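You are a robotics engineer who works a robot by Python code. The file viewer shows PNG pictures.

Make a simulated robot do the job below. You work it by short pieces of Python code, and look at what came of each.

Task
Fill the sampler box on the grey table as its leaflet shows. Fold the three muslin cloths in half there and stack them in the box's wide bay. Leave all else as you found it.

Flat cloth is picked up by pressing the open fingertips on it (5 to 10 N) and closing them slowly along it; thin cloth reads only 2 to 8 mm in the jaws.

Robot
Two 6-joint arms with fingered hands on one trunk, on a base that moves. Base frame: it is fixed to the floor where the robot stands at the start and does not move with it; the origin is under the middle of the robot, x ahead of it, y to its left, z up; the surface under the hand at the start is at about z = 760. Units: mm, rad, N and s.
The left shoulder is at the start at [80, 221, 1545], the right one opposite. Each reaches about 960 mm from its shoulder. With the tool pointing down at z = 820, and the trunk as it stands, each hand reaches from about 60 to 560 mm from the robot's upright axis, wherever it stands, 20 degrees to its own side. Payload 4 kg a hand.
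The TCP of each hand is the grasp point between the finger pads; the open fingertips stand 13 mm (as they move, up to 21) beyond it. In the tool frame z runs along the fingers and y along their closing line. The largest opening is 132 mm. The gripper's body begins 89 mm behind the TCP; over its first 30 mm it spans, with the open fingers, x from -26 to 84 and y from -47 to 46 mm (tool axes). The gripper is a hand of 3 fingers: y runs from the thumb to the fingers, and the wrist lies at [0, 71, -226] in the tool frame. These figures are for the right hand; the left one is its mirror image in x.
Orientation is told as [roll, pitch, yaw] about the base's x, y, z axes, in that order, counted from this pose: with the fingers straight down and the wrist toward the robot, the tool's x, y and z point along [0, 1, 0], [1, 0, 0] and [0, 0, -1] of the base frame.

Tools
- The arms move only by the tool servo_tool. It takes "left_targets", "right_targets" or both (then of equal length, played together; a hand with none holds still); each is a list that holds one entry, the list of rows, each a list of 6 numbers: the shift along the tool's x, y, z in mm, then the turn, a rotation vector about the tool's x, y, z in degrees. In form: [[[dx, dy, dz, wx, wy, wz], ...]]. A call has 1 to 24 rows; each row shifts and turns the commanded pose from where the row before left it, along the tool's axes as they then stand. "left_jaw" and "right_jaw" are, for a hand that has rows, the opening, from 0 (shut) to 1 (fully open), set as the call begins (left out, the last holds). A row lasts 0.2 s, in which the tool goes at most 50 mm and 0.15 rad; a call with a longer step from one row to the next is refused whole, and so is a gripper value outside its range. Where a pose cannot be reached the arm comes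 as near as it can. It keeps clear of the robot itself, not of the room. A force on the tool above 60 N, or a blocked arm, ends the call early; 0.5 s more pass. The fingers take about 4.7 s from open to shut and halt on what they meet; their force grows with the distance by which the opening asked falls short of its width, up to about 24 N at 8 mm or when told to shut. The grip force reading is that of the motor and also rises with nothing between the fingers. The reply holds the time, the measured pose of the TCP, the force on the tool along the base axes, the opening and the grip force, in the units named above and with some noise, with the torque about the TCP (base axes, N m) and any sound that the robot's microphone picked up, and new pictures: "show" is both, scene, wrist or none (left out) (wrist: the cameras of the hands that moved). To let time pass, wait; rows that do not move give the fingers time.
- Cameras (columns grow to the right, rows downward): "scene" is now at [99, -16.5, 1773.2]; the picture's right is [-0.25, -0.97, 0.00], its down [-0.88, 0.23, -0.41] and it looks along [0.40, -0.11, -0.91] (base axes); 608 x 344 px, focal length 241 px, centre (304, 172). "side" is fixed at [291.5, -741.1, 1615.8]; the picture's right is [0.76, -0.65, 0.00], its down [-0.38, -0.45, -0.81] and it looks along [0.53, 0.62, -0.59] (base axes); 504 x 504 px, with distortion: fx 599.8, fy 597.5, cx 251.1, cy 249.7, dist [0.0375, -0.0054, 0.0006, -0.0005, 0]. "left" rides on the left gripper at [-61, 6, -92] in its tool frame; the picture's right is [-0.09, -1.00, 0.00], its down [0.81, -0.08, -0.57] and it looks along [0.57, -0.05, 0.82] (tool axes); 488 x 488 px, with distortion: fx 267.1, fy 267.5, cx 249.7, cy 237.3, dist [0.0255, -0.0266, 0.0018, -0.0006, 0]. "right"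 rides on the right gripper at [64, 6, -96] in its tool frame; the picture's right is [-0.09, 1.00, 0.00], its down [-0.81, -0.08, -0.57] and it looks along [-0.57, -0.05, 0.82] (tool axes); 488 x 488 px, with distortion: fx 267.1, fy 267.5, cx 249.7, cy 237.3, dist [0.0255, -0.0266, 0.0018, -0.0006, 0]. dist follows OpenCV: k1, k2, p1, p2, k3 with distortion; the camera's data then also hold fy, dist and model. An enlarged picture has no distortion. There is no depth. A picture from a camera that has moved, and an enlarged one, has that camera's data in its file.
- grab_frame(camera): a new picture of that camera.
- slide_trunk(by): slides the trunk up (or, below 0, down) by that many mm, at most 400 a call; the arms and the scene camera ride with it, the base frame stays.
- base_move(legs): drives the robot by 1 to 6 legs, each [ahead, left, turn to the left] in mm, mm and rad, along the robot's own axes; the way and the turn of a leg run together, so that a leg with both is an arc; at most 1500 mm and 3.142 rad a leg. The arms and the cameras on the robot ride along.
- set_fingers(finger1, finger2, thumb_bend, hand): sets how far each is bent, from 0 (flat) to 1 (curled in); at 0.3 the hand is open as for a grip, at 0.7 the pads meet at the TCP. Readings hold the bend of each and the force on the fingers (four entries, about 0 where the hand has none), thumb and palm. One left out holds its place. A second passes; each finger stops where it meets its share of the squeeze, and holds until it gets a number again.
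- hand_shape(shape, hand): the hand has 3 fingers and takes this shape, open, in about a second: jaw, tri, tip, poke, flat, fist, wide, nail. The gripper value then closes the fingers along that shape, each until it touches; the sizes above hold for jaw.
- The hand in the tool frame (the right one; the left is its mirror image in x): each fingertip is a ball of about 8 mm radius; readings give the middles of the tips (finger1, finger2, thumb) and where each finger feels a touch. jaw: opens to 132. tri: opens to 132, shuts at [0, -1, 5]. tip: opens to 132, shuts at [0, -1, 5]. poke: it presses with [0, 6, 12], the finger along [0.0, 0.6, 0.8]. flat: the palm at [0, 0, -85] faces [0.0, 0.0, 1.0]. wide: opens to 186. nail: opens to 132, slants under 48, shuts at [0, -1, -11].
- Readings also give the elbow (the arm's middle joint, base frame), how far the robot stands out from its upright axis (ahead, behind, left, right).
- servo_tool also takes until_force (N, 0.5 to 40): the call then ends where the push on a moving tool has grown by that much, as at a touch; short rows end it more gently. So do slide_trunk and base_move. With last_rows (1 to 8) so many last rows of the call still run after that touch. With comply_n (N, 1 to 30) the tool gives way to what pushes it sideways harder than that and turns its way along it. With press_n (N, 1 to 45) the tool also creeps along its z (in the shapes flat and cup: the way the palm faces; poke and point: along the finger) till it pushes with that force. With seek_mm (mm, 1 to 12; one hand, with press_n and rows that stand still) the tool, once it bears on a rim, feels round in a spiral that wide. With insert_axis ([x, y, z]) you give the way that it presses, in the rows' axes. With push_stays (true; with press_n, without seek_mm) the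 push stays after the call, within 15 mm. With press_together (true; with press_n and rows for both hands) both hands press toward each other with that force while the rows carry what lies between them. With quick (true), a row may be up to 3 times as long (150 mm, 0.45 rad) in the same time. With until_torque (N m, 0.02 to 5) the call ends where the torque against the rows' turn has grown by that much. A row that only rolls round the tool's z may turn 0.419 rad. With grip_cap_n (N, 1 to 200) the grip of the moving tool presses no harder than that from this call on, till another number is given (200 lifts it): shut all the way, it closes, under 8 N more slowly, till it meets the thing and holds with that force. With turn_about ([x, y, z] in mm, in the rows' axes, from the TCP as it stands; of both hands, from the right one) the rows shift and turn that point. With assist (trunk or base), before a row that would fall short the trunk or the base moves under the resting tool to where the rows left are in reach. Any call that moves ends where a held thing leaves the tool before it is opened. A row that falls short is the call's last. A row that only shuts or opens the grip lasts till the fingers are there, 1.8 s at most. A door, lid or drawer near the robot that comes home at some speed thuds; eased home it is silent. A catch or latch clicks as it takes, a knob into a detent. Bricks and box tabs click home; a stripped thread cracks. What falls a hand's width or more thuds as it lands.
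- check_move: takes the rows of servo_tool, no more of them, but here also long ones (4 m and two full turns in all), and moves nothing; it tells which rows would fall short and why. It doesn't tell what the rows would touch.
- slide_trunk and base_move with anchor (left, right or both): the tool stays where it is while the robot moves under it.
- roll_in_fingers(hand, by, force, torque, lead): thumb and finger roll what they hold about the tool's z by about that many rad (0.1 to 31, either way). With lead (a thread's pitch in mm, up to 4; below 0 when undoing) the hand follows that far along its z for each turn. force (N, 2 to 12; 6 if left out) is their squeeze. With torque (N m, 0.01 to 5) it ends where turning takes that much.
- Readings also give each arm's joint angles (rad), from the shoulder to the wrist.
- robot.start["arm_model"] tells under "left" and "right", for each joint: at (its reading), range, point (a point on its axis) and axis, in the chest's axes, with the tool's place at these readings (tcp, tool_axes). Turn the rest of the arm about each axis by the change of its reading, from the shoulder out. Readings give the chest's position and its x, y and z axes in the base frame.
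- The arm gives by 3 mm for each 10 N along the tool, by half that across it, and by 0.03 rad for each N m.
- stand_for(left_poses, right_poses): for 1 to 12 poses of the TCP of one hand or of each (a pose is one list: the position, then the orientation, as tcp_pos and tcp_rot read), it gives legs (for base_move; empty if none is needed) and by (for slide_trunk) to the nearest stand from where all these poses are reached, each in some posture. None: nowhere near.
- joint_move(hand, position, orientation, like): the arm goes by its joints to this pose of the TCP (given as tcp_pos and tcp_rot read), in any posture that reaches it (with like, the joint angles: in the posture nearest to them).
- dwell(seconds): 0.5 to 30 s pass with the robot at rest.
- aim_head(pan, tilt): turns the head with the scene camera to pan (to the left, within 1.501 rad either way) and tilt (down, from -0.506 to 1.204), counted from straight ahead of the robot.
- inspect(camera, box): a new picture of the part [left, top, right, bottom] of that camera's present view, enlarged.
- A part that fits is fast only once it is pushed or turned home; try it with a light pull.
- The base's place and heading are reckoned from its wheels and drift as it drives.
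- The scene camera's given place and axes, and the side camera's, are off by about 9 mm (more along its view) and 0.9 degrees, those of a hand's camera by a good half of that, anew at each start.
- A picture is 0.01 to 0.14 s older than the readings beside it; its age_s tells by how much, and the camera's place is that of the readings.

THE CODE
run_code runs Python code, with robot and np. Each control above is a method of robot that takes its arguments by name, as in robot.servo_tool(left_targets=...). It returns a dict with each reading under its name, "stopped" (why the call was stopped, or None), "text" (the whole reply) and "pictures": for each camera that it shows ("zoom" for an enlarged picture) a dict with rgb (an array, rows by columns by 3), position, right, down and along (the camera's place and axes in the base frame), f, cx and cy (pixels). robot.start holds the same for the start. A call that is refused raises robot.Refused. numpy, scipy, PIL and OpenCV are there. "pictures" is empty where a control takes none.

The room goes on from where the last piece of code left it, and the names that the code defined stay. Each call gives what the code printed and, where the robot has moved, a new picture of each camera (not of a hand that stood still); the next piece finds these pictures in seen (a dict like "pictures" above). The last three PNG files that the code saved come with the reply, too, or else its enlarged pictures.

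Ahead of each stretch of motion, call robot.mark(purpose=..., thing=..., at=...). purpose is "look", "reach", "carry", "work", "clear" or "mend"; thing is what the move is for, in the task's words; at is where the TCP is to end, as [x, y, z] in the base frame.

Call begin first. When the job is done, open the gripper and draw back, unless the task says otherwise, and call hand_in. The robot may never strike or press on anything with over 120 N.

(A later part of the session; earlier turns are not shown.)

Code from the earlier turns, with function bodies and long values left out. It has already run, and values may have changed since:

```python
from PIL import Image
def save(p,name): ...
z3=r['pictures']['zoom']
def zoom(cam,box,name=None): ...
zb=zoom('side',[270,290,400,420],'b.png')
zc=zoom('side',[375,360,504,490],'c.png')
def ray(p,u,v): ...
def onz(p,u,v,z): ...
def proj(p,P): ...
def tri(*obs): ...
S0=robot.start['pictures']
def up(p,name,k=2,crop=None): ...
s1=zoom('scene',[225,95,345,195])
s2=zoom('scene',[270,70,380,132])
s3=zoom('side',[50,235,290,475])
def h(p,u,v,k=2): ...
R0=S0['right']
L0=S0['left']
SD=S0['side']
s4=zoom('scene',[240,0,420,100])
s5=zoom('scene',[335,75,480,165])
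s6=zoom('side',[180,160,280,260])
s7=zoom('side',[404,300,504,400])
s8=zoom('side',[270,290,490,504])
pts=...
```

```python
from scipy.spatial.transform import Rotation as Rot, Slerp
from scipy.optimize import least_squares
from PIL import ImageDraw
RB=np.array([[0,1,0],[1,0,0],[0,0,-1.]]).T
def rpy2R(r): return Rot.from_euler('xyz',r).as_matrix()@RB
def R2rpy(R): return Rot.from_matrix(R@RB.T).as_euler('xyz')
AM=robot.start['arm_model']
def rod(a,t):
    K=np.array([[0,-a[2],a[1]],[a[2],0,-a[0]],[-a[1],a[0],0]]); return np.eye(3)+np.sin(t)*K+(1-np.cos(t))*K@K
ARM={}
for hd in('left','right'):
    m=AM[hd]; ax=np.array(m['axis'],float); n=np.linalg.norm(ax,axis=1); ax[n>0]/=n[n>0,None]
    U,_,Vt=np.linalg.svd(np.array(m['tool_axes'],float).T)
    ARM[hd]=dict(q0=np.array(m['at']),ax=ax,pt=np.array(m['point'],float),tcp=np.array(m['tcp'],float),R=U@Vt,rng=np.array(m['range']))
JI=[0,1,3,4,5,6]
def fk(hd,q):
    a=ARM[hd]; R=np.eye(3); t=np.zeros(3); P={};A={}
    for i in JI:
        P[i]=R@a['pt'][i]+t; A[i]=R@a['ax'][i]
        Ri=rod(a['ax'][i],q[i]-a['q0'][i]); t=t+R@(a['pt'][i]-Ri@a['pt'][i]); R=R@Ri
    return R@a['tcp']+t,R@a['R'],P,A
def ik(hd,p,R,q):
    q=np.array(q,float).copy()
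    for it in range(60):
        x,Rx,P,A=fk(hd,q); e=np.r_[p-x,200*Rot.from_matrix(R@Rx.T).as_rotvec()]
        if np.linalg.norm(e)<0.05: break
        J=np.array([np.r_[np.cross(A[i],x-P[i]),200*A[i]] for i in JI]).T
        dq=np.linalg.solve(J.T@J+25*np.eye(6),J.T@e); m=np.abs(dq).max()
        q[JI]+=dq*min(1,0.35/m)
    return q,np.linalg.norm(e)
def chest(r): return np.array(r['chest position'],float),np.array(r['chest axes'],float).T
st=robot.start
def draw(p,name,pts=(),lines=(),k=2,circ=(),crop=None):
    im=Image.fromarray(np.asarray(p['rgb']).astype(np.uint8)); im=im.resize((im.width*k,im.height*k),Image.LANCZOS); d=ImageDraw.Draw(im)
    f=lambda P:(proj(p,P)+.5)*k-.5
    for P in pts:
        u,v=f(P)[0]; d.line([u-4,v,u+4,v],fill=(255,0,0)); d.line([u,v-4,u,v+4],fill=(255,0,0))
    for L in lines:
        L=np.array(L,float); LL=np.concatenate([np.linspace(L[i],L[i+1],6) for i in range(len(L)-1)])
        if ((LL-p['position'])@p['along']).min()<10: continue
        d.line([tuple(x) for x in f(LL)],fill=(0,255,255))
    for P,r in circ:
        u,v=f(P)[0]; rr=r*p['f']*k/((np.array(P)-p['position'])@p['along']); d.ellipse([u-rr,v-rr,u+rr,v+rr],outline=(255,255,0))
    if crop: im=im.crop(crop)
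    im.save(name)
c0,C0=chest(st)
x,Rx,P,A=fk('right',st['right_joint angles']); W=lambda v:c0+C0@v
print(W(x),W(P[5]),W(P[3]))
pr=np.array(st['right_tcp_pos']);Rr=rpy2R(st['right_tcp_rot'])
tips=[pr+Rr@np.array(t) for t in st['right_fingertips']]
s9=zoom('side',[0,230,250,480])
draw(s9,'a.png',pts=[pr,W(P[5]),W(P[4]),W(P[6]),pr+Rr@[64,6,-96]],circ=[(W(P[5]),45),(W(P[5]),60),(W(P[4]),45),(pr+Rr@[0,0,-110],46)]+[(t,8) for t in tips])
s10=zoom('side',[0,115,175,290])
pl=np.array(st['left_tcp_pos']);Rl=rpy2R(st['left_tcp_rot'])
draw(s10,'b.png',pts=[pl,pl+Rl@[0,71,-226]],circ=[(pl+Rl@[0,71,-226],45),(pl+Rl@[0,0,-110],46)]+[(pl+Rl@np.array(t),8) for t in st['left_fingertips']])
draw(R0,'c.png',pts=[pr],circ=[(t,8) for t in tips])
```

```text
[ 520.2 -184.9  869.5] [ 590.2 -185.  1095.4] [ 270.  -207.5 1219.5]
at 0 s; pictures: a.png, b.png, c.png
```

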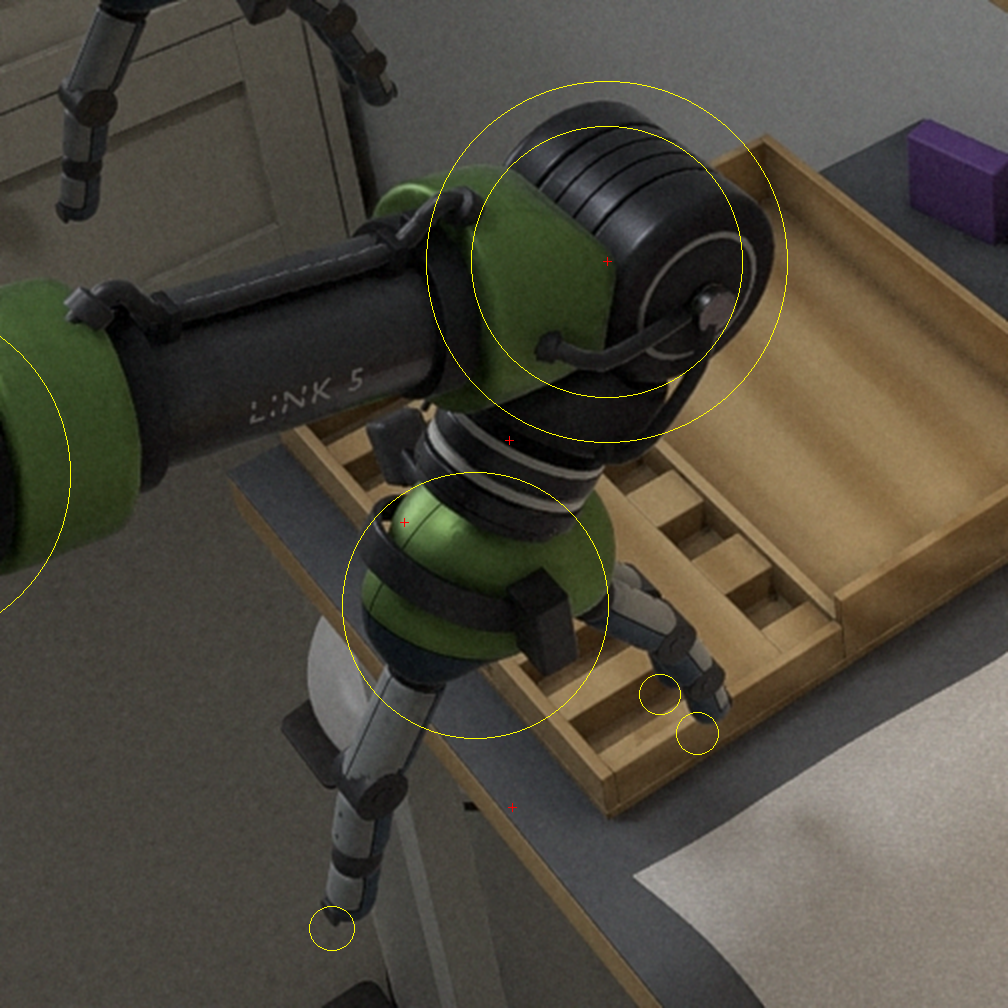

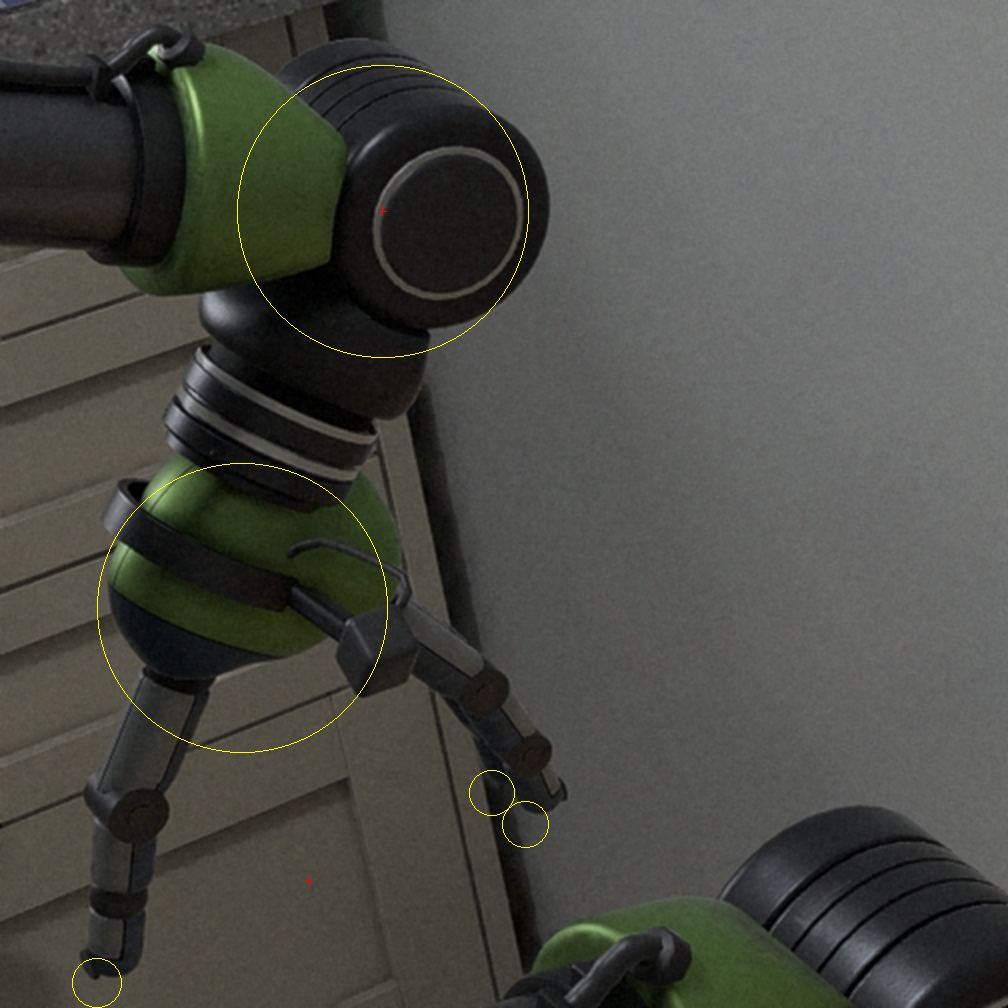

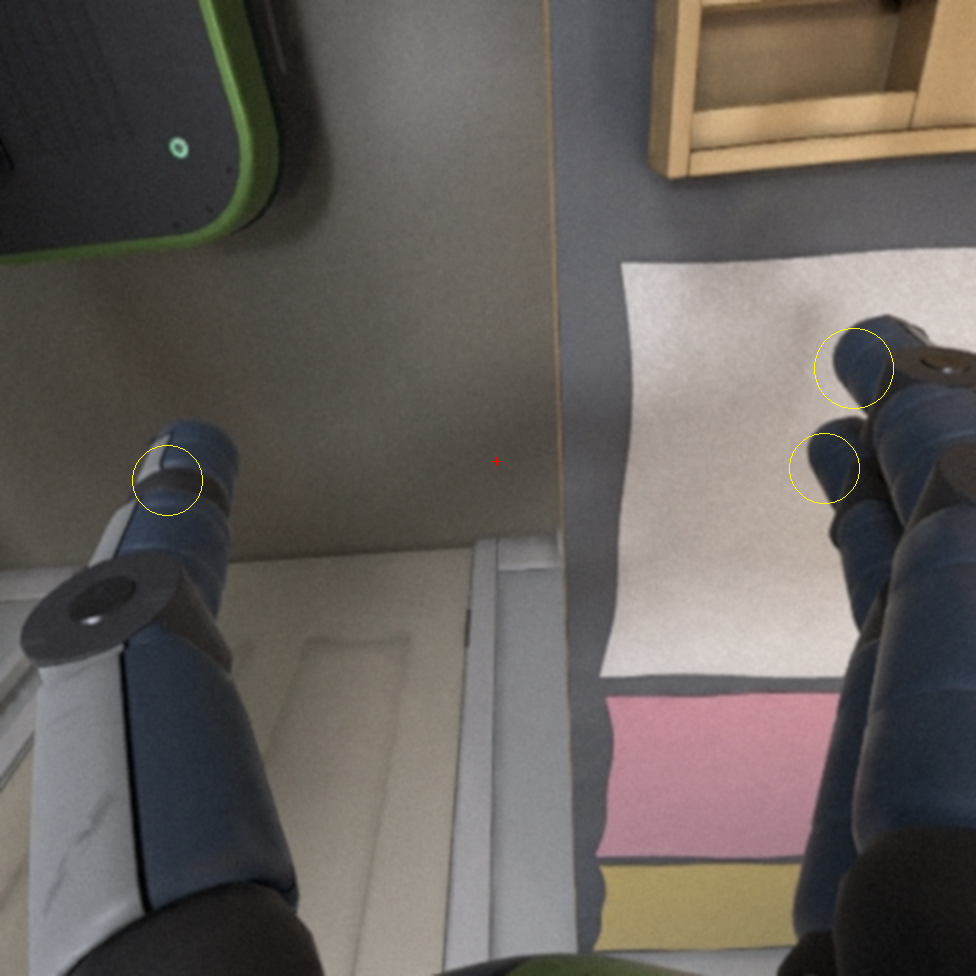

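```python
D=np.radians
def frame(hd,az,th):
    az=D(az);th=D(th)
    z=np.array([np.sin(th)*np.cos(az),np.sin(th)*np.sin(az),-np.cos(th)]); x=np.array([np.cos(th)*np.cos(az),np.cos(th)*np.sin(az),np.sin(th)])
    if hd=='left': x=-x
    return np.stack([x,np.cross(z,x),z],1)
OBST={'shelf':(np.array([758,-565,1105.]),np.array([1100,-48,1140.])),'leaf':(np.array([765,-545,1140.]),np.array([1100,-112,1500.])),
      'wall':(np.array([982,-3000,0.]),np.array([1500,3000,3000.])),'wallR':(np.array([-2000,-1500,0.]),np.array([1500,-995,3000.]))}
def boxd(p,b):
    d=np.maximum(b[0]-p,p-b[1]); return np.linalg.norm(np.maximum(d,0),axis=-1)+np.minimum(d.max(-1),0)
def spheres(hd,q,c,C):
    x,Rx,P,A=fk(hd,q); w=lambda v:c+C@v; s=1 if hd=='right' else -1
    out=[(w(P[5]),58),(w(P[6]),42),(w(x+Rx@[0,0,-112]),46),(w(x+Rx@[s*70,6,-104]),22),(w(P[3]),72)]
    for t in (.2,.4,.6,.8): out.append((w(P[5]+t*(P[3]-P[5])),50 if t<.5 else 60))
    return out
def clearance(hd,q,c,C):
    sp=spheres(hd,q,c,C); Pn=np.array([a for a,b in sp]); r=np.array([b for a,b in sp])
    return {k:round(float((boxd(Pn,b)-r).min())) for k,b in OBST.items()}
def margin(hd,q):
    g=ARM[hd]['rng'][JI]; m=np.minimum(q[JI]-g[:,0],g[:,1]-q[JI]); return m.min(),JI[int(m.argmin())]
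def ikw(hd,p,R,q,c,C): return ik(hd,C.T@(np.array(p,float)-c),C.T@R,q)
def ik_cont(hd,p,R,q,c,C,n=8):
    x,Rx,_,_=fk(hd,q); x=c+C@x; Rx=C@Rx; w=Rot.from_matrix(R@Rx.T).as_rotvec()
    for t in np.linspace(0,1,n+1)[1:]:
        q,e=ikw(hd,x+t*(np.array(p)-x),Rot.from_rotvec(t*w).as_matrix()@Rx,q,c,C)
    return q,e
PO=[('pinkB','right',(924,-503,803),0,35),('pinkBup','right',(915,-503,860),0,42),('yelB','right',(942,-208,803),0,32),('yelBup','right',(930,-208,860),0,42),
('pk0','right',(680,115,810),0,35),('pk4','right',(680,-114,810),0,35),
('red','right',(890,-240,810),-21,25),('blue','right',(873,-500,810),-23,25),('yel','right',(906,-415,810),-40,25),('or','right',(856,-325,810),-50,25),('brown','right',(920,-146,810),-31,35),
('s0 +90','right',(615,120,815),90,25),('s4 +90','right',(615,-40,815),90,25),('s0 -90','right',(615,120,815),-90,25),('s4 -90','right',(615,-40,815),-90,25),('s6','right',(615,-120,815),0,35),
('pur','left',(940,64,810),12,25),('gr','left',(918,-44,810),-8,25),('s5L-90','left',(615,-80,815),-90,25),('s3L-90','left',(615,0,815),-90,25),('s3L+90','left',(615,0,815),90,25)]
def evalstand(bx,by,dz,verbose=False):
    c=c0+[bx,by,dz]; res=[]
    qn={hd:ik_cont(hd,(750,by+(-200 if hd=='right' else 200),860),frame(hd,0,35),np.array(st[hd+'_joint angles']),c,C0)[0] for hd in('left','right')}
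    for nm,hd,p,az,th in PO:
        q,e=ik_cont(hd,p,frame(hd,az,th),qn[hd],c,C0,5); m,j=margin(hd,q); cl=clearance(hd,q,c,C0)
        res.append((nm,round(e,1),round(m,2),j,min(cl.values())))
        if verbose: print(nm,round(e,1),round(m,2),j,np.round(q[JI],2).tolist(),cl)
    return res
for bx,by,dz in [(200,0,-150),(200,0,-300),(200,-60,-250)]:
    print(bx,by,dz); evalstand(bx,by,dz,True)
```

```text
200 0 -150
pinkB 28.5 0.09 3 [0.6, 0.93, 0.13, 0.94, -1.25, 0.34] {'shelf': 19, 'leaf': 49, 'wall': 55, 'wallR': 375}
pinkBup 0.0 0.59 5 [0.63, 0.7, 0.67, 0.98, -1.42, 0.48] {'shelf': 20, 'leaf': 56, 'wall': 63, 'wallR': 363}
yelB 0.0 0.88 5 [0.11, 0.5, 0.92, 0.86, -1.13, 0.99] {'shelf': 43, 'leaf': 78, 'wall': 14, 'wallR': 658}
yelBup 0.0 0.86 5 [0.12, 0.34, 1.27, 0.87, -1.14, 0.99] {'shelf': 19, 'leaf': 54, 'wall': 48, 'wallR': 658}
pk0 0.0 0.95 3 [-0.78, -0.01, 1.62, 0.23, -0.74, 2.02] {'shelf': 194, 'leaf': 244, 'wall': 282, 'wallR': 727}
pk4 0.0 0.68 3 [-0.13, -0.29, 1.88, 0.74, -1.04, 1.28] {'shelf': 166, 'leaf': 201, 'wall': 282, 'wallR': 693}
red 0.0 0.94 5 [0.1, 0.33, 1.25, 0.66, -1.07, 1.5] {'shelf': 33, 'leaf': 68, 'wall': 54, 'wallR': 665}
blue 0.0 0.75 5 [0.57, 0.57, 0.86, 0.81, -1.26, 1.05] {'shelf': 33, 'leaf': 68, 'wall': 71, 'wallR': 409}
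yel 0.0 1.0 3 [0.35, 0.47, 1.03, 0.65, -0.96, 1.52] {'shelf': 33, 'leaf': 68, 'wall': 43, 'wallR': 529}
or 0.0 1.01 6 [0.16, 0.23, 1.38, 0.37, -0.88, 1.99] {'shelf': 34, 'leaf': 70, 'wall': 96, 'wallR': 629}
brown 0.0 1.13 6 [-0.16, 0.34, 1.17, 0.34, -0.66, 1.87] {'shelf': 52, 'leaf': 87, 'wall': 45, 'wallR': 728}
s0 +90 0.0 0.01 5 [-0.54, 0.25, 1.36, 0.73, -2.0, 0.57] {'shelf': 75, 'leaf': 141, 'wall': 238, 'wallR': 770}
s4 +90 0.0 -0.24 5 [-0.21, 0.09, 1.58, 0.61, -2.25, 0.29] {'shelf': 54, 'leaf': 86, 'wall': 238, 'wallR': 717}
s0 -90 0.0 -1.03 6 [-1.03, 0.36, 1.21, -0.8, -1.51, 4.03] {'shelf': 246, 'leaf': 310, 'wall': 321, 'wallR': 846}
s4 -90 0.0 -0.8 6 [-0.81, 0.0, 1.68, -0.77, -1.44, 3.8] {'shelf': 188, 'leaf': 238, 'wall': 321, 'wallR': 730}
s6 0.0 0.55 3 [-0.15, -0.46, 2.02, 0.75, -1.0, 1.26] {'shelf': 198, 'leaf': 229, 'wall': 347, 'wallR': 683}
pur 0.0 0.86 3 [-0.19, 0.55, 0.9, 0.64, -0.89, 1.54] {'shelf': 127, 'leaf': 200, 'wall': 2, 'wallR': 1003}
gr 0.0 0.71 3 [-0.32, 0.64, 0.74, 0.76, -0.98, 1.28] {'shelf': 68, 'leaf': 139, 'wall': 22, 'wallR': 912}
s5L-90 0.0 -0.06 5 [-0.47, 0.2, 1.44, 0.72, -2.06, 0.52] {'shelf': 71, 'leaf': 134, 'wall': 238, 'wallR': 874}
s3L-90 0.0 -0.18 5 [-0.3, 0.11, 1.55, 0.66, -2.19, 0.38] {'shelf': 124, 'leaf': 195, 'wall': 238, 'wallR': 954}
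s3L+90 0.0 -0.85 6 [-0.87, 0.08, 1.59, -0.78, -1.48, 3.85] {'shelf': 172, 'leaf': 194, 'wall': 321, 'wallR': 842}
200 0 -300
pinkB 0.0 0.37 5 [0.6, 0.74, 0.93, 0.89, -1.63, 0.82] {'shelf': 59, 'leaf': 97, 'wall': 38, 'wallR': 363}
pinkBup 0.0 0.32 5 [0.63, 0.66, 1.19, 0.97, -1.69, 0.87] {'shelf': 20, 'leaf': 58, 'wall': 63, 'wallR': 363}
yelB 0.0 0.57 5 [0.11, 0.48, 1.39, 0.76, -1.44, 1.32] {'shelf': 53, 'leaf': 88, 'wall': 14, 'wallR': 658}
yelBup 0.0 0.58 5 [0.12, 0.39, 1.63, 0.78, -1.43, 1.31] {'shelf': 19, 'leaf': 54, 'wall': 48, 'wallR': 658}
pk0 0.0 0.57 3 [-0.78, 0.05, 1.99, 0.17, -1.17, 2.12] {'shelf': 194, 'leaf': 244, 'wall': 282, 'wallR': 742}
pk4 0.0 0.29 3 [-0.13, -0.23, 2.28, 0.63, -1.4, 1.58] {'shelf': 166, 'leaf': 201, 'wall': 282, 'wallR': 696}
red 0.0 0.59 5 [0.1, 0.37, 1.62, 0.57, -1.42, 1.76] {'shelf': 33, 'leaf': 68, 'wall': 54, 'wallR': 665}
blue 0.0 0.43 5 [0.57, 0.56, 1.32, 0.76, -1.58, 1.37] {'shelf': 33, 'leaf': 68, 'wall': 71, 'wallR': 409}
yel 0.0 0.68 5 [0.35, 0.48, 1.45, 0.54, -1.32, 1.79] {'shelf': 33, 'leaf': 68, 'wall': 43, 'wallR': 529}
or 0.0 0.73 5 [0.16, 0.29, 1.74, 0.29, -1.28, 2.14] {'shelf': 34, 'leaf': 70, 'wall': 96, 'wallR': 629}
brown 0.0 0.93 5 [-0.16, 0.36, 1.58, 0.24, -1.08, 2.03] {'shelf': 52, 'leaf': 87, 'wall': 45, 'wallR': 729}
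s0 +90 0.0 -0.28 5 [-0.54, 0.31, 1.72, 0.94, -2.28, 0.93] {'shelf': 75, 'leaf': 141, 'wall': 238, 'wallR': 781}
s4 +90 0.0 -0.55 5 [-0.21, 0.17, 1.93, 0.95, -2.56, 0.74] {'shelf': 54, 'leaf': 86, 'wall': 238, 'wallR': 723}
s0 -90 0.0 -0.72 6 [-1.03, 0.4, 1.59, -0.83, -1.8, 3.72] {'shelf': 246, 'leaf': 310, 'wall': 321, 'wallR': 858}
s4 -90 0.0 -0.49 6 [-0.81, 0.09, 2.03, -0.77, -1.75, 3.5] {'shelf': 188, 'leaf': 238, 'wall': 321, 'wallR': 753}
s6 0.0 0.13 3 [-0.14, -0.42, 2.43, 0.62, -1.36, 1.57] {'shelf': 198, 'leaf': 229, 'wall': 347, 'wallR': 685}
pur 0.0 0.74 5 [-0.19, 0.54, 1.35, 0.51, -1.26, 1.81] {'shelf': 127, 'leaf': 200, 'wall': 2, 'wallR': 1003}
gr 0.0 0.66 5 [-0.32, 0.6, 1.25, 0.63, -1.34, 1.6] {'shelf': 68, 'leaf': 139, 'wall': 22, 'wallR': 912}
s5L-90 0.0 -0.34 5 [-0.47, 0.27, 1.79, 0.95, -2.35, 0.91] {'shelf': 71, 'leaf': 134, 'wall': 238, 'wallR': 874}
s3L-90 0.0 -0.48 5 [-0.3, 0.19, 1.9, 0.96, -2.49, 0.81] {'shelf': 124, 'leaf': 195, 'wall': 238, 'wallR': 954}
s3L+90 0.0 -0.55 6 [-0.87, 0.16, 1.94, -0.8, -1.78, 3.55] {'shelf': 172, 'leaf': 194, 'wall': 321, 'wallR': 842}
200 -60 -250
pinkB 0.0 0.47 5 [0.52, 0.62, 0.99, 0.89, -1.53, 0.83] {'shelf': 59, 'leaf': 97, 'wall': 38, 'wallR': 363}
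pinkBup 0.0 0.42 5 [0.54, 0.53, 1.25, 0.95, -1.59, 0.87] {'shelf': 20, 'leaf': 58, 'wall': 63, 'wallR': 363}
yelB 0.0 0.73 5 [-0.0, 0.45, 1.28, 0.74, -1.27, 1.31] {'shelf': 53, 'leaf': 88, 'wall': 14, 'wallR': 643}
yelBup 0.0 0.75 5 [-0.0, 0.35, 1.55, 0.74, -1.26, 1.3] {'shelf': 19, 'leaf': 54, 'wall': 48, 'wallR': 643}
pk0 0.0 0.8 6 [-0.88, 0.13, 1.75, 0.09, -0.99, 2.21] {'shelf': 194, 'leaf': 244, 'wall': 282, 'wallR': 708}
pk4 0.0 0.44 3 [-0.34, -0.23, 2.13, 0.52, -1.17, 1.66] {'shelf': 166, 'leaf': 201, 'wall': 282, 'wallR': 626}
red 0.0 0.76 5 [-0.02, 0.33, 1.53, 0.52, -1.25, 1.79] {'shelf': 33, 'leaf': 68, 'wall': 54, 'wallR': 645}
blue 0.0 0.54 5 [0.48, 0.45, 1.36, 0.73, -1.46, 1.38] {'shelf': 33, 'leaf': 68, 'wall': 71, 'wallR': 409}
yel 0.0 0.82 5 [0.25, 0.4, 1.42, 0.49, -1.18, 1.83] {'shelf': 33, 'leaf': 68, 'wall': 43, 'wallR': 529}
or 0.0 0.77 6 [0.04, 0.24, 1.66, 0.21, -1.13, 2.23] {'shelf': 34, 'leaf': 70, 'wall': 96, 'wallR': 629}
brown 0.0 0.88 6 [-0.28, 0.37, 1.42, 0.15, -0.91, 2.12] {'shelf': 52, 'leaf': 87, 'wall': 45, 'wallR': 689}
s0 +90 0.0 -0.09 5 [-0.65, 0.37, 1.5, 0.84, -2.1, 0.84] {'shelf': 75, 'leaf': 141, 'wall': 238, 'wallR': 744}
s4 +90 0.0 -0.36 5 [-0.34, 0.16, 1.78, 0.84, -2.37, 0.68] {'shelf': 54, 'leaf': 86, 'wall': 238, 'wallR': 675}
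s0 -90 0.0 -0.92 6 [-1.08, 0.52, 1.25, -0.81, -1.69, 3.92] {'shelf': 246, 'leaf': 310, 'wall': 321, 'wallR': 836}
s4 -90 0.0 -0.68 6 [-0.9, 0.15, 1.79, -0.79, -1.69, 3.68] {'shelf': 188, 'leaf': 238, 'wall': 321, 'wallR': 717}
s6 0.0 0.29 3 [-0.41, -0.41, 2.28, 0.48, -1.11, 1.71] {'shelf': 198, 'leaf': 229, 'wall': 347, 'wallR': 597}
pur 0.0 0.79 5 [-0.09, 0.49, 1.28, 0.59, -1.22, 1.66] {'shelf': 127, 'leaf': 200, 'wall': 2, 'wallR': 1003}
gr 0.0 0.68 5 [-0.22, 0.53, 1.22, 0.69, -1.33, 1.46] {'shelf': 68, 'leaf': 139, 'wall': 22, 'wallR': 912}
s5L-90 0.0 -0.36 5 [-0.34, 0.16, 1.78, 0.84, -2.37, 0.68] {'shelf': 71, 'leaf': 134, 'wall': 238, 'wallR': 874}
s3L-90 0.0 -0.49 5 [-0.16, 0.11, 1.84, 0.78, -2.5, 0.51] {'shelf': 124, 'leaf': 195, 'wall': 238, 'wallR': 954}
s3L+90 0.0 -0.57 6 [-0.77, 0.0, 1.97, -0.75, -1.63, 3.57] {'shelf': 172, 'leaf': 194, 'wall': 321, 'wallR': 842}
at 0 s; pictures: none, as the robot has not moved
```

```python
import itertools,time
def evalset(PO,bx,by,dz):
    c=c0+[bx,by,dz]; res=[]
    qn={hd:ik_cont(hd,(750,by+(-200 if hd=='right' else 200),860),frame(hd,0,35),np.array(st[hd+'_joint angles']),c,C0,4)[0] for hd in set(p[1] for p in PO)}
    for nm,hd,p,az,th in PO:
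        q,e=ik_cont(hd,p,frame(hd,az,th),qn[hd],c,C0,3); m,j=margin(hd,q); cl=clearance(hd,q,c,C0)
        res.append((nm,round(e,1),round(m,2),j,min(cl['shelf'],cl['leaf'])))
    return res
GB=[p for p in PO if p[0] in('pinkB','pinkBup','yelB','yelBup','pk0','pk4')]
GS=[('red','right',(890,-240,820),-21,28),('blue','right',(873,-500,820),-23,28),('yel','right',(906,-415,820),-40,28),('or','right',(856,-325,820),-50,28),('brown','right',(920,-146,860),-31,38),
('s0','right',(615,120,815),90,28),('s2','right',(615,40,815),90,28),('s4','right',(615,-40,815),90,28),('s4up','right',(615,-40,860),90,28),('s6','right',(615,-120,815),0,35)]
GL=[('pur','left',(940,64,810),12,25),('gr','left',(918,-44,810),-8,25),('s5','left',(615,-80,815),-90,25),('s3','left',(615,0,815),-90,25),('s3up','left',(615,0,860),-90,25)]
t=time.time()
for bx,by in itertools.product((140,190,240),(-60,-140,-220)):
    for G,nm,dzs in((GB,'B',(-200,-300)),(GS,'S',(-50,-100,-150,-200)),(GL,'L',(-50,-100,-150,-200))):
        o=[]
        for dz in dzs:
            r=evalset(G,bx,by,dz); w=min(r,key=lambda a:a[2]); o.append(f"{dz}: e{max(a[1] for a in r):.0f} m{w[2]}({w[0]},{w[3]}) c{min(a[4] for a in r)}")
        print(bx,by,nm,' | '.join(o))
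print(time.time()-t)
```

```text
140 -60 B -200: e18 m0.36(pinkB,3) c19 | -300: e0 m0.45(pinkBup,5) c19
140 -60 S -50: e40 m0.01(blue,3) c1 | -100: e0 m-0.11(s4up,5) c9 | -150: e0 m-0.22(s4up,5) c9 | -200: e0 m-0.32(s4up,5) c9
140 -60 L -50: e81 m-0.09(s3up,5) c52 | -100: e46 m-0.23(s3up,5) c58 | -150: e16 m-0.35(s3up,5) c64 | -200: e0 m-0.46(s3up,5) c68
140 -140 B -200: e0 m0.54(pinkB,3) c19 | -300: e0 m0.49(pinkBup,5) c19
140 -140 S -50: e51 m-0.06(red,3) c-1 | -100: e16 m0.02(s4up,5) c9 | -150: e0 m-0.1(s4up,5) c9 | -200: e0 m-0.19(s4up,5) c9
140 -140 L -50: e69 m-0.17(s3up,5) c46 | -100: e38 m-0.31(s3up,5) c48 | -150: e2 m-0.44(s3up,5) c55 | -200: e0 m-0.56(s3up,5) c68
140 -220 B -200: e0 m0.43(yelB,3) c19 | -300: e0 m0.56(pinkBup,5) c19
140 -220 S -50: e90 m-0.02(red,3) c-1 | -100: e61 m0.12(brown,3) c-2 | -150: e28 m0.04(s4up,5) c9 | -200: e13 m-0.06(s4up,5) c9
140 -220 L -50: e76 m-0.21(s3up,5) c38 | -100: e43 m-0.36(s3up,5) c38 | -150: e17 m-0.5(s3up,5) c40 | -200: e0 m-0.63(s3up,5) c62
190 -60 B -200: e0 m0.52(pinkBup,5) c19 | -300: e0 m0.35(pk4,3) c19
190 -60 S -50: e0 m-0.01(s4up,5) c9 | -100: e0 m-0.13(s4up,5) c9 | -150: e0 m-0.24(s4up,5) c9 | -200: e0 m-0.33(s4up,5) c9
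190 -60 L -50: e39 m-0.13(s3up,5) c56 | -100: e0 m-0.25(s3up,5) c63 | -150: e0 m-0.37(s3up,5) c68 | -200: e0 m-0.48(s3up,5) c68
190 -140 B -200: e0 m0.58(pinkBup,5) c19 | -300: e0 m0.42(pinkBup,5) c19
190 -140 S -50: e17 m0.12(s4up,5) c8 | -100: e0 m0.0(s4up,5) c9 | -150: e0 m-0.1(s4up,5) c9 | -200: e0 m-0.2(s4up,5) c9
190 -140 L -50: e29 m-0.21(s3up,5) c47 | -100: e0 m-0.35(s3up,5) c59 | -150: e0 m-0.48(s3up,5) c68 | -200: e0 m-0.6(s3up,5) c68
190 -220 B -200: e0 m0.57(pk0,6) c19 | -300: e0 m0.49(pinkBup,5) c19
190 -220 S -50: e63 m0.26(s4up,5) c2 | -100: e36 m0.14(s4up,5) c9 | -150: e4 m0.03(s4up,5) c9 | -200: e0 m-0.06(s4up,5) c9
190 -220 L -50: e35 m-0.26(s3up,5) c38 | -100: e0 m-0.41(s3up,5) c46 | -150: e0 m-0.55(s3up,5) c61 | -200: e0 m-0.68(s3up,5) c68
240 -60 B -200: e0 m0.43(pinkBup,5) c19 | -300: e0 m0.23(pk4,3) c19
240 -60 S -50: e0 m-0.01(s4up,5) c9 | -100: e0 m-0.12(s4up,5) c9 | -150: e0 m-0.23(s4up,5) c9 | -200: e0 m-0.32(s4up,5) c9
240 -60 L -50: e0 m-0.14(s3up,5) c63 | -100: e0 m-0.26(s3up,5) c68 | -150: e0 m-0.38(s3up,5) c68 | -200: e0 m-0.48(s3up,5) c68
240 -140 B -200: e0 m0.51(pinkBup,5) c19 | -300: e0 m0.33(pk4,3) c19
240 -140 S -50: e0 m0.12(s4up,5) c9 | -100: e0 m0.01(s4up,5) c9 | -150: e0 m-0.09(s4up,5) c9 | -200: e0 m-0.18(s4up,5) c9
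240 -140 L -50: e0 m-0.23(s3up,5) c58 | -100: e0 m-0.37(s3up,5) c66 | -150: e0 m-0.5(s3up,5) c68 | -200: e0 m-0.62(s3up,5) c68
240 -220 B -200: e0 m0.45(pk0,6) c19 | -300: e0 m0.43(pinkBup,5) c19
240 -220 S -50: e33 m0.09(brown,6) c5 | -100: e4 m0.14(s4up,5) c9 | -150: e0 m0.04(s4up,5) c9 | -200: e0 m-0.05(s4up,5) c9
240 -220 L -50: e0 m-0.29(s3up,5) c42 | -100: e0 m-0.44(s3up,5) c57 | -150: e0 m-0.58(s3up,5) c66 | -200: e0 m-0.71(s3up,5) c68
3.209967851638794
at 0 s; pictures: none, as the robot has not moved
```

```python
LAST=robot.start
def pose(hd,r=None):
    r=r or LAST; return np.array(r[hd+'_tcp_pos'],float),rpy2R(r[hd+'_tcp_rot'])
def plan(start,wps,v=42,w=0.13,blend=1.6,n=None):
    """wps: (p,R[,v]) ; returns poses, one for each row, corners rounded, eased at both ends"""
    P=[start[0]]+[np.array(x[0],float) for x in wps]; Rs=[start[1]]+[x[1] for x in wps]; T=[0]
    for i,x in enumerate(wps):
        vv=x[2] if len(x)>2 else v
        T.append(T[-1]+max(np.linalg.norm(P[i+1]-P[i])/vv,Rot.from_matrix(Rs[i+1]@Rs[i].T).magnitude()/w,1e-3))
    T=np.array(T); tot=T[-1]+blend; N=n or int(np.ceil(tot)); sl=Slerp(T,Rot.from_matrix(np.array(Rs))); P=np.array(P); out=[]
    for k in range(1,N+1):
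        t=k*tot/N; ts=np.clip(np.linspace(t-blend,t,21),0,T[-1])
        out.append((np.array([np.interp(ts,T,P[:,j]).mean() for j in range(3)]),sl(ts).mean().as_matrix()))
    return out
def rows_of(start,poses):
    p,R=start; rows=[]
    for p2,R2 in poses:
        rows.append([float(a) for a in np.r_[R.T@(p2-p),np.degrees(Rot.from_matrix(R.T@R2).as_rotvec())].round(3)]); p,R=p2,R2
    return rows
def audit(hd,poses,r=None,shift=(0,0,0),q=None,quiet=False):
    r=r or LAST; c,C=chest(r); c=c+shift; q=np.array(r[hd+'_joint angles'] if q is None else q,float); wm=(9,0,0); cl={}; em=0
    for i,(p,R) in enumerate(poses):
        q,e=ikw(hd,p,R,q,c,C); m,j=margin(hd,q); em=max(em,e)
        if m<wm[0]: wm=(round(m,2),j,i)
        for k,x in clearance(hd,q,c,C).items(): cl[k]=min(cl.get(k,9999),x)
    if not quiet: print(hd,'rows',len(poses),'ikerr',round(em,1),'margin',wm,cl,'q_end',np.round(q[JI],2).tolist())
    return q
def brief(r,hds=('right',)):
    print('t',r['time_s'],'stopped',r['stopped'], 'chest',r['chest position'])
    for hd in hds:
        print(hd,r[hd+'_tcp_pos'],r[hd+'_tcp_rot'],'F',r[hd+'_ft_force'],'w',r[hd+'_gripper_width'],'g',r[hd+'_grip_force'],'ff',r[hd+'_finger forces'],'tips',r[hd+'_fingertips'])
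    for l in r['text'].split('\n'):
        if any(s in l.lower() for s in('sound','short','touch','heard','stop','left the')): print('  >',l)
def run(paths,jaw={},**kw):
    global LAST
    rows={hd:rows_of(pose(hd),ps) for hd,ps in paths.items()}; N=max(len(x) for x in rows.values())
    for hd in rows: rows[hd]+= [[0.]*6]*(N-len(rows[hd]))
    k=int(np.ceil(N/24)); cuts=np.linspace(0,N,k+1).round().astype(int)
    for a,b in zip(cuts[:-1],cuts[1:]):
        args={hd+'_targets':[rows[hd][a:b]] for hd in rows}
        if a==0: args.update({hd+'_jaw':float(j) for hd,j in jaw.items()})
        LAST=robot.servo_tool(**args,**kw)
        if LAST['stopped']: break
    brief(LAST,list(paths))
    for hd,ps in paths.items():
        p,R=pose(hd); print('  err',hd,p-ps[-1][0],np.degrees(Rot.from_matrix(R@ps[-1][1].T).as_rotvec()))
    return LAST
for dz in(-80,-120,-160):
    print(dz,evalset(GB,230,-150,dz)); 
for dz in(-50,-80):
    print(dz,evalset(GS,230,-150,dz)); 
for by in (-150,0,80,140):
  for dz in(-50,-80):
    print(by,dz,evalset(GL,230,by,dz)); 
pR=plan(pose('right'),[((450,-40,1040),frame('right',0,35))]); pL=plan(pose('left'),[((400,460,1080),frame('left',0,35))],n=len(pR))
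audit('right',pR);audit('left',pL)
print(robot.check_move(right_targets=[rows_of(pose('right'),pR)],left_targets=[rows_of(pose('left'),pL)])['text'])
print(np.abs(np.array(rows_of(pose('left'),pL))).max(0))
```

```text
-80 [('pinkB', np.float64(0.0), np.float64(0.53), 3, 33), ('pinkBup', np.float64(0.0), np.float64(0.75), 5, 20), ('yelB', np.float64(0.0), np.float64(0.64), 3, 22), ('yelBup', np.float64(0.0), np.float64(1.09), 3, 19), ('pk0', np.float64(0.0), np.float64(0.51), 6, 194), ('pk4', np.float64(0.0), np.float64(0.98), 1, 166)]
-120 [('pinkB', np.float64(0.0), np.float64(0.74), 5, 46), ('pinkBup', np.float64(0.0), np.float64(0.67), 5, 20), ('yelB', np.float64(0.0), np.float64(0.89), 3, 39), ('yelBup', np.float64(0.0), np.float64(1.13), 5, 19), ('pk0', np.float64(0.0), np.float64(0.55), 6, 194), ('pk4', np.float64(0.0), np.float64(0.85), 3, 166)]
-160 [('pinkB', np.float64(0.0), np.float64(0.65), 5, 56), ('pinkBup', np.float64(0.0), np.float64(0.6), 5, 20), ('yelB', np.float64(0.0), np.float64(1.02), 5, 49), ('yelBup', np.float64(0.0), np.float64(1.04), 5, 19), ('pk0', np.float64(0.0), np.float64(0.57), 6, 194), ('pk4', np.float64(0.0), np.float64(0.72), 3, 166)]
-50 [('red', np.float64(0.0), np.float64(0.96), 3, 28), ('blue', np.float64(0.0), np.float64(0.98), 3, 28), ('yel', np.float64(0.0), np.float64(0.94), 3, 23), ('or', np.float64(0.0), np.float64(0.55), 6, 31), ('brown', np.float64(0.0), np.float64(0.52), 6, 9), ('s0', np.float64(0.2), np.float64(0.18), 3, 70), ('s2', np.float64(0.0), np.float64(0.39), 5, 58), ('s4', np.float64(0.0), np.float64(0.25), 5, 58), ('s4up', np.float64(0.0), np.float64(0.14), 5, 28), ('s6', np.float64(0.0), np.float64(0.87), 1, 198)]
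-80 [('red', np.float64(0.0), np.float64(1.1), 3, 28), ('blue', np.float64(0.0), np.float64(0.97), 5, 28), ('yel', np.float64(0.0), np.float64(1.09), 3, 28), ('or', np.float64(0.0), np.float64(0.55), 6, 31), ('brown', np.float64(0.0), np.float64(0.57), 6, 9), ('s0', np.float64(0.0), np.float64(0.48), 5, 74), ('s2', np.float64(0.0), np.float64(0.31), 5, 58), ('s4', np.float64(0.0), np.float64(0.17), 5, 58), ('s4up', np.float64(0.0), np.float64(0.07), 5, 28), ('s6', np.float64(0.0), np.float64(0.84), 1, 198)]
-150 -50 [('pur', np.float64(0.0), np.float64(0.52), 3, 108), ('gr', np.float64(0.0), np.float64(0.51), 3, 54), ('s5', np.float64(0.0), np.float64(-0.03), 5, 71), ('s3', np.float64(0.0), np.float64(-0.11), 5, 124), ('s3up', np.float64(0.0), np.float64(-0.24), 5, 108)]
-150 -80 [('pur', np.float64(0.0), np.float64(0.76), 3, 114), ('gr', np.float64(0.0), np.float64(0.75), 3, 61), ('s5', np.float64(0.0), np.float64(-0.11), 5, 71), ('s3', np.float64(0.0), np.float64(-0.2), 5, 124), ('s3up', np.float64(0.0), np.float64(-0.32), 5, 108)]
0 -50 [('pur', np.float64(0.0), np.float64(0.37), 3, 127), ('gr', np.float64(19.2), np.float64(0.31), 3, 64), ('s5', np.float64(0.0), np.float64(0.19), 5, 71), ('s3', np.float64(0.0), np.float64(0.07), 5, 124), ('s3up', np.float64(0.0), np.float64(-0.05), 5, 108)]
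0 -80 [('pur', np.float64(0.0), np.float64(0.69), 3, 127), ('gr', np.float64(0.0), np.float64(0.46), 3, 68), ('s5', np.float64(0.0), np.float64(0.11), 5, 71), ('s3', np.float64(0.0), np.float64(-0.01), 5, 124), ('s3up', np.float64(0.0), np.float64(-0.12), 5, 108)]
80 -50 [('pur', np.float64(27.4), np.float64(0.27), 3, 126), ('gr', np.float64(55.8), np.float64(0.23), 3, 63), ('s5', np.float64(0.0), np.float64(0.32), 5, 71), ('s3', np.float64(0.0), np.float64(0.19), 5, 124), ('s3up', np.float64(0.0), np.float64(0.07), 5, 108)]
80 -80 [('pur', np.float64(0.0), np.float64(0.45), 3, 127), ('gr', np.float64(23.8), np.float64(0.38), 3, 65), ('s5', np.float64(0.0), np.float64(0.24), 5, 71), ('s3', np.float64(0.0), np.float64(0.11), 5, 124), ('s3up', np.float64(0.0), np.float64(0.0), 5, 108)]
140 -50 [('pur', np.float64(54.3), np.float64(0.14), 3, 129), ('gr', np.float64(80.6), np.float64(0.15), 3, 69), ('s5', np.float64(0.0), np.float64(0.45), 5, 71), ('s3', np.float64(0.0), np.float64(0.29), 5, 124), ('s3up', np.float64(0.0), np.float64(0.17), 5, 108)]
140 -80 [('pur', np.float64(21.3), np.float64(0.39), 3, 128), ('gr', np.float64(59.7), np.float64(0.3), 3, 67), ('s5', np.float64(0.0), np.float64(0.35), 5, 71), ('s3', np.float64(0.0), np.float64(0.21), 5, 124), ('s3up', np.float64(0.0), np.float64(0.1), 5, 108)]
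right rows 15 ikerr 0.0 margin (np.float64(-0.04), 5, 2) {'shelf': 111, 'leaf': 123, 'wall': 335, 'wallR': 671} q_end [-0.43, -0.3, 2.13, 0.48, -1.06, 1.7]
left rows 15 ikerr 0.0 margin (np.float64(-0.2), 5, 6) {'shelf': 223, 'leaf': 286, 'wall': 261, 'wallR': 1116} q_end [1.02, -0.01, 1.98, 1.0, -2.13, 0.81]
left hand would fall short: row 2, 3, 4, 5, 6, 7, 8, 9, 10, 11, 12, 13, 14 (row 2: joint 5 at its end (1 is at the shoulder); short by 13.0 mm and 0.052 rad; no clear posture reaches the last pose from here; it does with the base 0.0 mm ahead and 100.0 to the left; it does with the tool turned by [0.209, 0.0, 0.157] rad about the base axes; with assist the robot looks for a place from which the rows are in reach)
right hand would fall short: row 2, 3, 4, 5, 6, 7, 8, 9 (row 2: joint 5 at its end (1 is at the shoulder); short by 15.0 mm and 0.105 rad; another posture of the arm reaches the last pose; with assist the robot looks for a place from which the rows are in reach)
left fingertips at the last pose, as now bent (base frame): [[410.0, 534.0, 1084.0], [391.0, 534.0, 1070.0], [400.0, 385.0, 1078.0]]
right fingertips at the last pose, as now bent (base frame): [[461.0, -114.0, 1044.0], [441.0, -114.0, 1030.0], [451.0, 35.0, 1038.0]]
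[21.2 15.7 20.   2.   2.1  6.5]
at 0 s; pictures: scene, side
```

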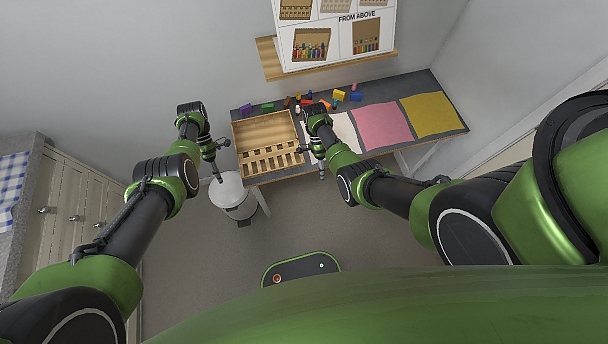

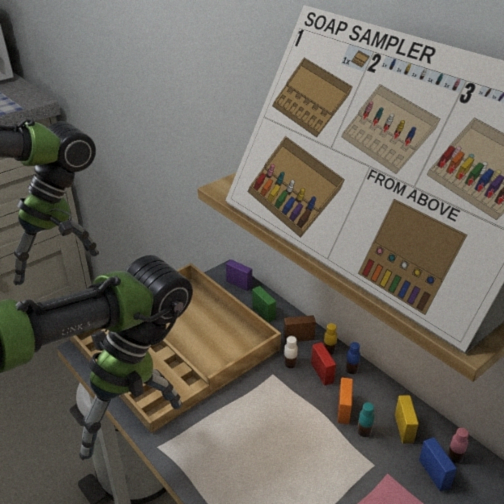

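```python
def plan_joint(hd,p,R,n,r=None):
    r=r or LAST; c,C=chest(r); q0=np.array(r[hd+'_joint angles'],float); q1,e=ik_cont(hd,p,R,q0,c,C)
    s=pose(hd,r); x0,Rx0,_,_=fk(hd,q0); dp=s[0]-(c+C@x0); dR=Rot.from_matrix(s[1]@(C@Rx0).T).as_rotvec(); out=[]
    for k in range(1,n+1):
        t=k/n; u=0.5*t+0.5*(3*t*t-2*t**3); x,Rx,_,_=fk(hd,q0+u*(q1-q0))
        out.append((c+C@x+(1-u)*dp,Rot.from_rotvec((1-u)*dR).as_matrix()@C@Rx))
    return out
pR=plan_joint('right',(470,-30,1020),frame('right',0,35),17); pL=plan_joint('left',(410,440,1030),frame('left',25,40),17)
audit('right',pR);audit('left',pL)
rr,rl=rows_of(pose('right'),pR),rows_of(pose('left'),pL)
print(robot.check_move(right_targets=[rr],left_targets=[rl])['text'])
for x in(rr,rl):
    x=np.array(x); print(np.linalg.norm(x[:,:3],axis=1).max(),np.linalg.norm(x[:,3:],axis=1).max())
print(np.array([p for p,R in pR]).round().T); print(np.array([p for p,R in pL]).round().T)
```

```text
right rows 17 ikerr 0.0 margin (np.float64(0.05), 5, 0) {'shelf': 113, 'leaf': 125, 'wall': 337, 'wallR': 679} q_end [-0.43, -0.25, 2.03, 0.49, -1.02, 1.68]
left rows 17 ikerr 0.0 margin (np.float64(0.16), 5, 0) {'shelf': 230, 'leaf': 293, 'wall': 260, 'wallR': 1093} q_end [0.92, -0.27, 2.04, 0.92, -1.55, 0.91]
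every row is in reach
left fingertips at the last pose, as now bent (base frame): [[388.0, 513.0, 1035.0], [371.0, 505.0, 1020.0], [442.0, 373.0, 1028.0]]
right fingertips at the last pose, as now bent (base frame): [[481.0, -104.0, 1024.0], [461.0, -104.0, 1010.0], [471.0, 45.0, 1018.0]]
21.727302340603632 7.718030124325766
28.16267611573872 8.920074551257967
[[ 527.  533.  538.  544.  548.  550.  550.  548.  544.  537.  528.  518.  508.  497.  487.  478.  470.]
 [-181. -175. -168. -159. -150. -140. -129. -118. -107.  -95.  -84.  -73.  -62.  -52.  -43.  -36.  -30.]
 [ 865.  863.  863.  864.  868.  874.  883.  893.  906.  920.  935.  951.  966.  982.  996. 1009. 1020.]]
[[ 600.  601.  600.  597.  592.  584.  573.  559.  542.  524.  505.  485.  466.  449.  433.  420.  410.]
 [ 218.  233.  252.  272.  295.  318.  340.  362.  381.  398.  412.  423.  431.  436.  438.  440.  440.]
 [ 902.  896.  890.  885.  883.  883.  885.  891.  901.  913.  928.  945.  963.  982. 1000. 1016. 1030.]]
at 0 s; pictures: scene, side
```

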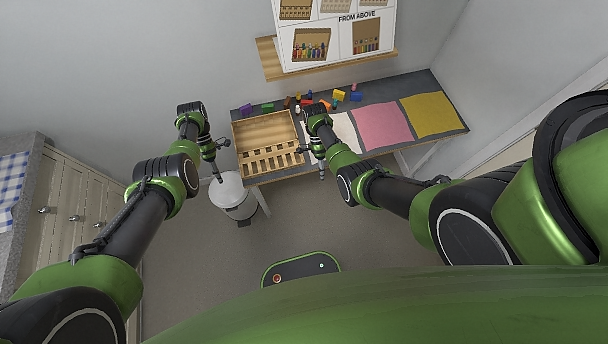

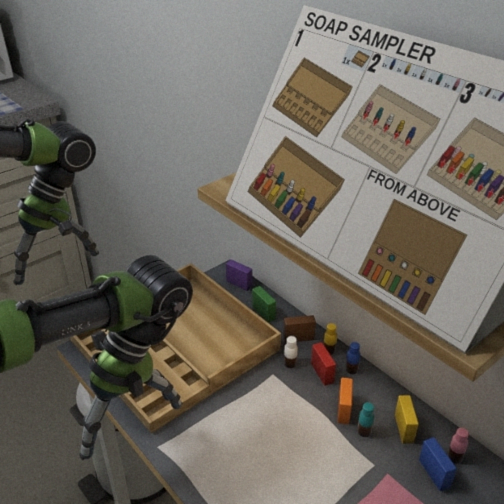

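```python
pR=plan_joint('right',(470,-30,1020),frame('right',0,35),19); pL=plan_joint('left',(410,440,1030),frame('left',25,40),19)
robot.mark(purpose='reach',thing='white bottle',at=[861,-184,803])
r=run({'right':pR,'left':pL},jaw={'right':40/132},show='both')
R1=r['pictures']['right']; RD1=r
print(r['text'])
```

```text
t 5.1 stopped None chest [1.5, 0.6, 1544.6]
right [468.8, -30.2, 1020.6] [0.613, 0.0, -1.573] F [1.7, -0.9, 0.9] w 39.3 g 0.0 ff [0.0, 0.1, 0.0, 0.0, 0.0, 0.0] tips [[12.6, 27.9, 5.2], [-11.9, 27.4, 5.5], [-0.6, -29.1, 4.0]]
left [407.4, 440.5, 1030.9] [-0.702, 0.002, 2.004] F [-0.3, 0.3, -0.4] w 131.9 g 0.0 ff [0.1, 0.1, 0.1, 0.0, 0.0, 0.0] tips [[-12.3, 73.8, 4.6], [11.8, 73.8, 4.6], [-0.1, -74.9, 3.9]]
  err right [-1.2 -0.2  0.6] [-0.  -0.1 -0.1]
  err left [-2.6  0.5  0.9] [-0.  -0.2 -0.2]
time_s: 5.1
left_tcp_pos: [407.4, 440.5, 1030.9]
left_tcp_rot: [-0.702, 0.002, 2.004]
left_ft_force: [-0.3, 0.3, -0.4]
left_wrist_torque: [-0.03, -0.13, -0.02]
left_gripper_width: 131.9
left_grip_force: 0.0
left_shape: jaw
left_bend: [0.3, 0.3, 0.3]
left_finger forces: [0.1, 0.1, 0.1, 0.0, 0.0, 0.0]
left_fingertips: [[-12.3, 73.8, 4.6], [11.8, 73.8, 4.6], [-0.1, -74.9, 3.9]]
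left_joint angles: [0.935, -0.278, 0.0, 2.046, 0.932, -1.564, 0.901]
left_elbow: [41.0, 168.0, 1174.0]
right_tcp_pos: [468.8, -30.2, 1020.6]
right_tcp_rot: [0.613, 0.0, -1.573]
right_ft_force: [1.7, -0.9, 0.9]
right_wrist_torque: [0.12, 0.25, 0.09]
right_gripper_width: 39.3
right_grip_force: 0.0
right_shape: jaw
right_bend: [0.58, 0.58, 0.58]
right_finger forces: [0.0, 0.1, 0.0, 0.0, 0.0, 0.0]
right_fingertips: [[12.6, 27.9, 5.2], [-11.9, 27.4, 5.5], [-0.6, -29.1, 4.0]]
right_joint angles: [-0.435, -0.257, 0.0, 2.033, 0.487, -1.014, 1.684]
right_elbow: [27.0, -245.1, 1172.0]
left joints allow a turn about the tool's z of: [3.491, -0.873]
right joints allow a turn about the tool's z of: [0.873, -1.571]
trunk travel left (down, up): [-797.0, 43.0]
robot x, y, heading: [2.2, -0.9, -0.003]
stands out: [490.0, 290.0, 530.0, 320.0]
chest position: [1.5, 0.6, 1544.6]
chest axes: [[1.0, 0.0, -0.0009], [0.0, 1.0, -0.0004], [0.0009, 0.0004, 1.0]]
head pan, tilt: [-0.258, 1.145]
at 5 s; pictures: scene, right, left, side
```

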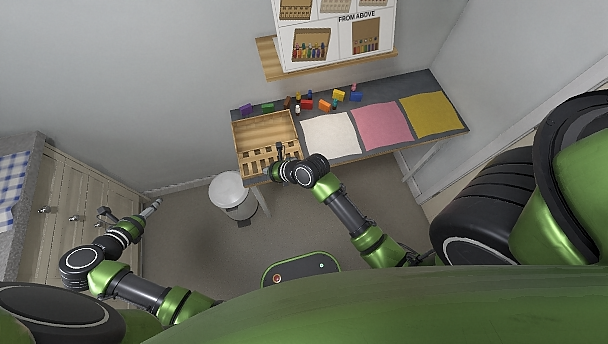

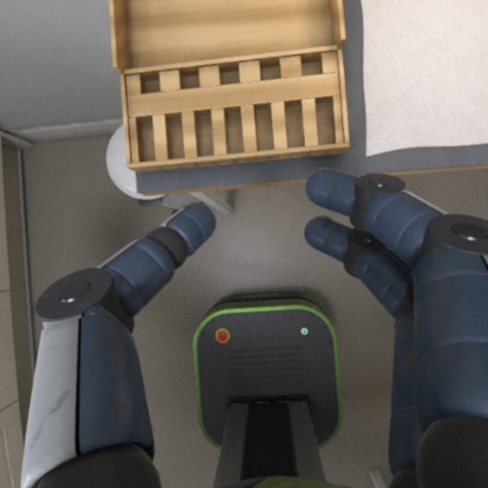

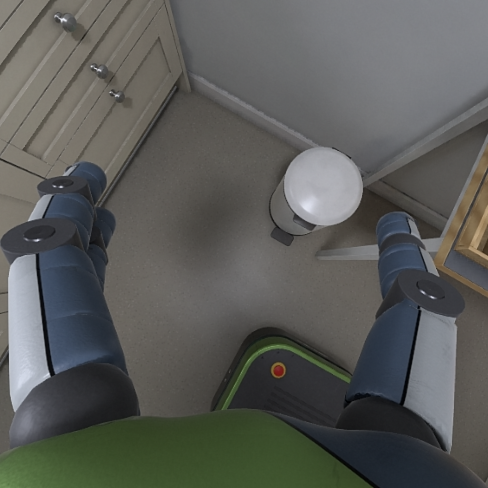

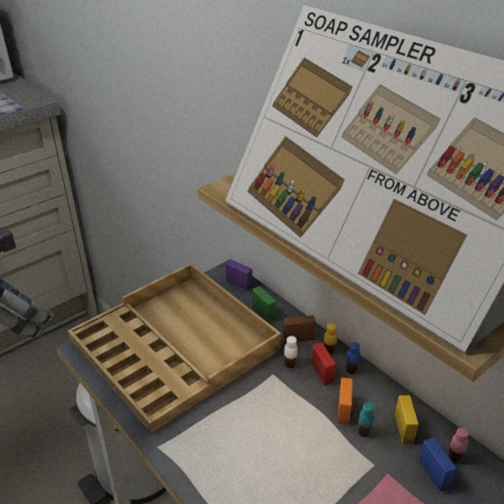

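```python
L1=r['pictures']['left']; SC1=r['pictures']['scene']
print('foot',onz(R1,232,211,0),onz(L1,317,256,0),'base front',onz(R1,260,297,150), 'foot R',onz(SC1,420,198,0))
sb1=zoom('side',[55,285,205,435]); up(sb1,'a.png')
sb2=zoom('side',[140,250,290,400]); up(sb2,'b.png')
rb1=zoom('right',[100,0,390,290]); up(rb1,'c.png')
sc1=zoom('scene',[222,100,336,190])
def toolcam(p,r,hd):
    P,R=pose(hd,r); return dict(p,position=R.T@(p['position']-P),right=R.T@p['right'],down=R.T@p['down'],along=R.T@p['along'])
tc=toolcam(R1,RD1,'right'); print(tc['position'],tc['right'].round(3).tolist(),tc['along'].round(3).tolist())
def onx(p,u,v,x):
    o,d=ray(p,u,v); return o+d*(x-o[0])/d[0]
print('thumb knuckle',onx(tc,70,298,12),'tip',onx(tc,198,222,0),'f knuckle',onx(tc,471,235,23),'f j2',onx(tc,381,183,21),'tip',onx(tc,324,187,12.5),onx(tc,321,232,-12))
```

```text
foot [586.5  90.1   0. ] [585.1 129.6   0. ] base front [246.7  -4.7 150. ] foot R [  431.6 -1030.1     0. ]
[ 63.9   6.1 -95.4] [-0.093, 0.996, -0.001] [-0.573, -0.053, 0.818]
thumb knuckle [ 12.  -48.9 -43.7] tip [  0.  -24.2  11.7] f knuckle [ 23.   55.2 -42.9] f j2 [21.  48.8 -7. ] tip [12.5 33.6 11.4] [-12.   34.1  12.9]
at 5 s; pictures: a.png, b.png, c.png
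```

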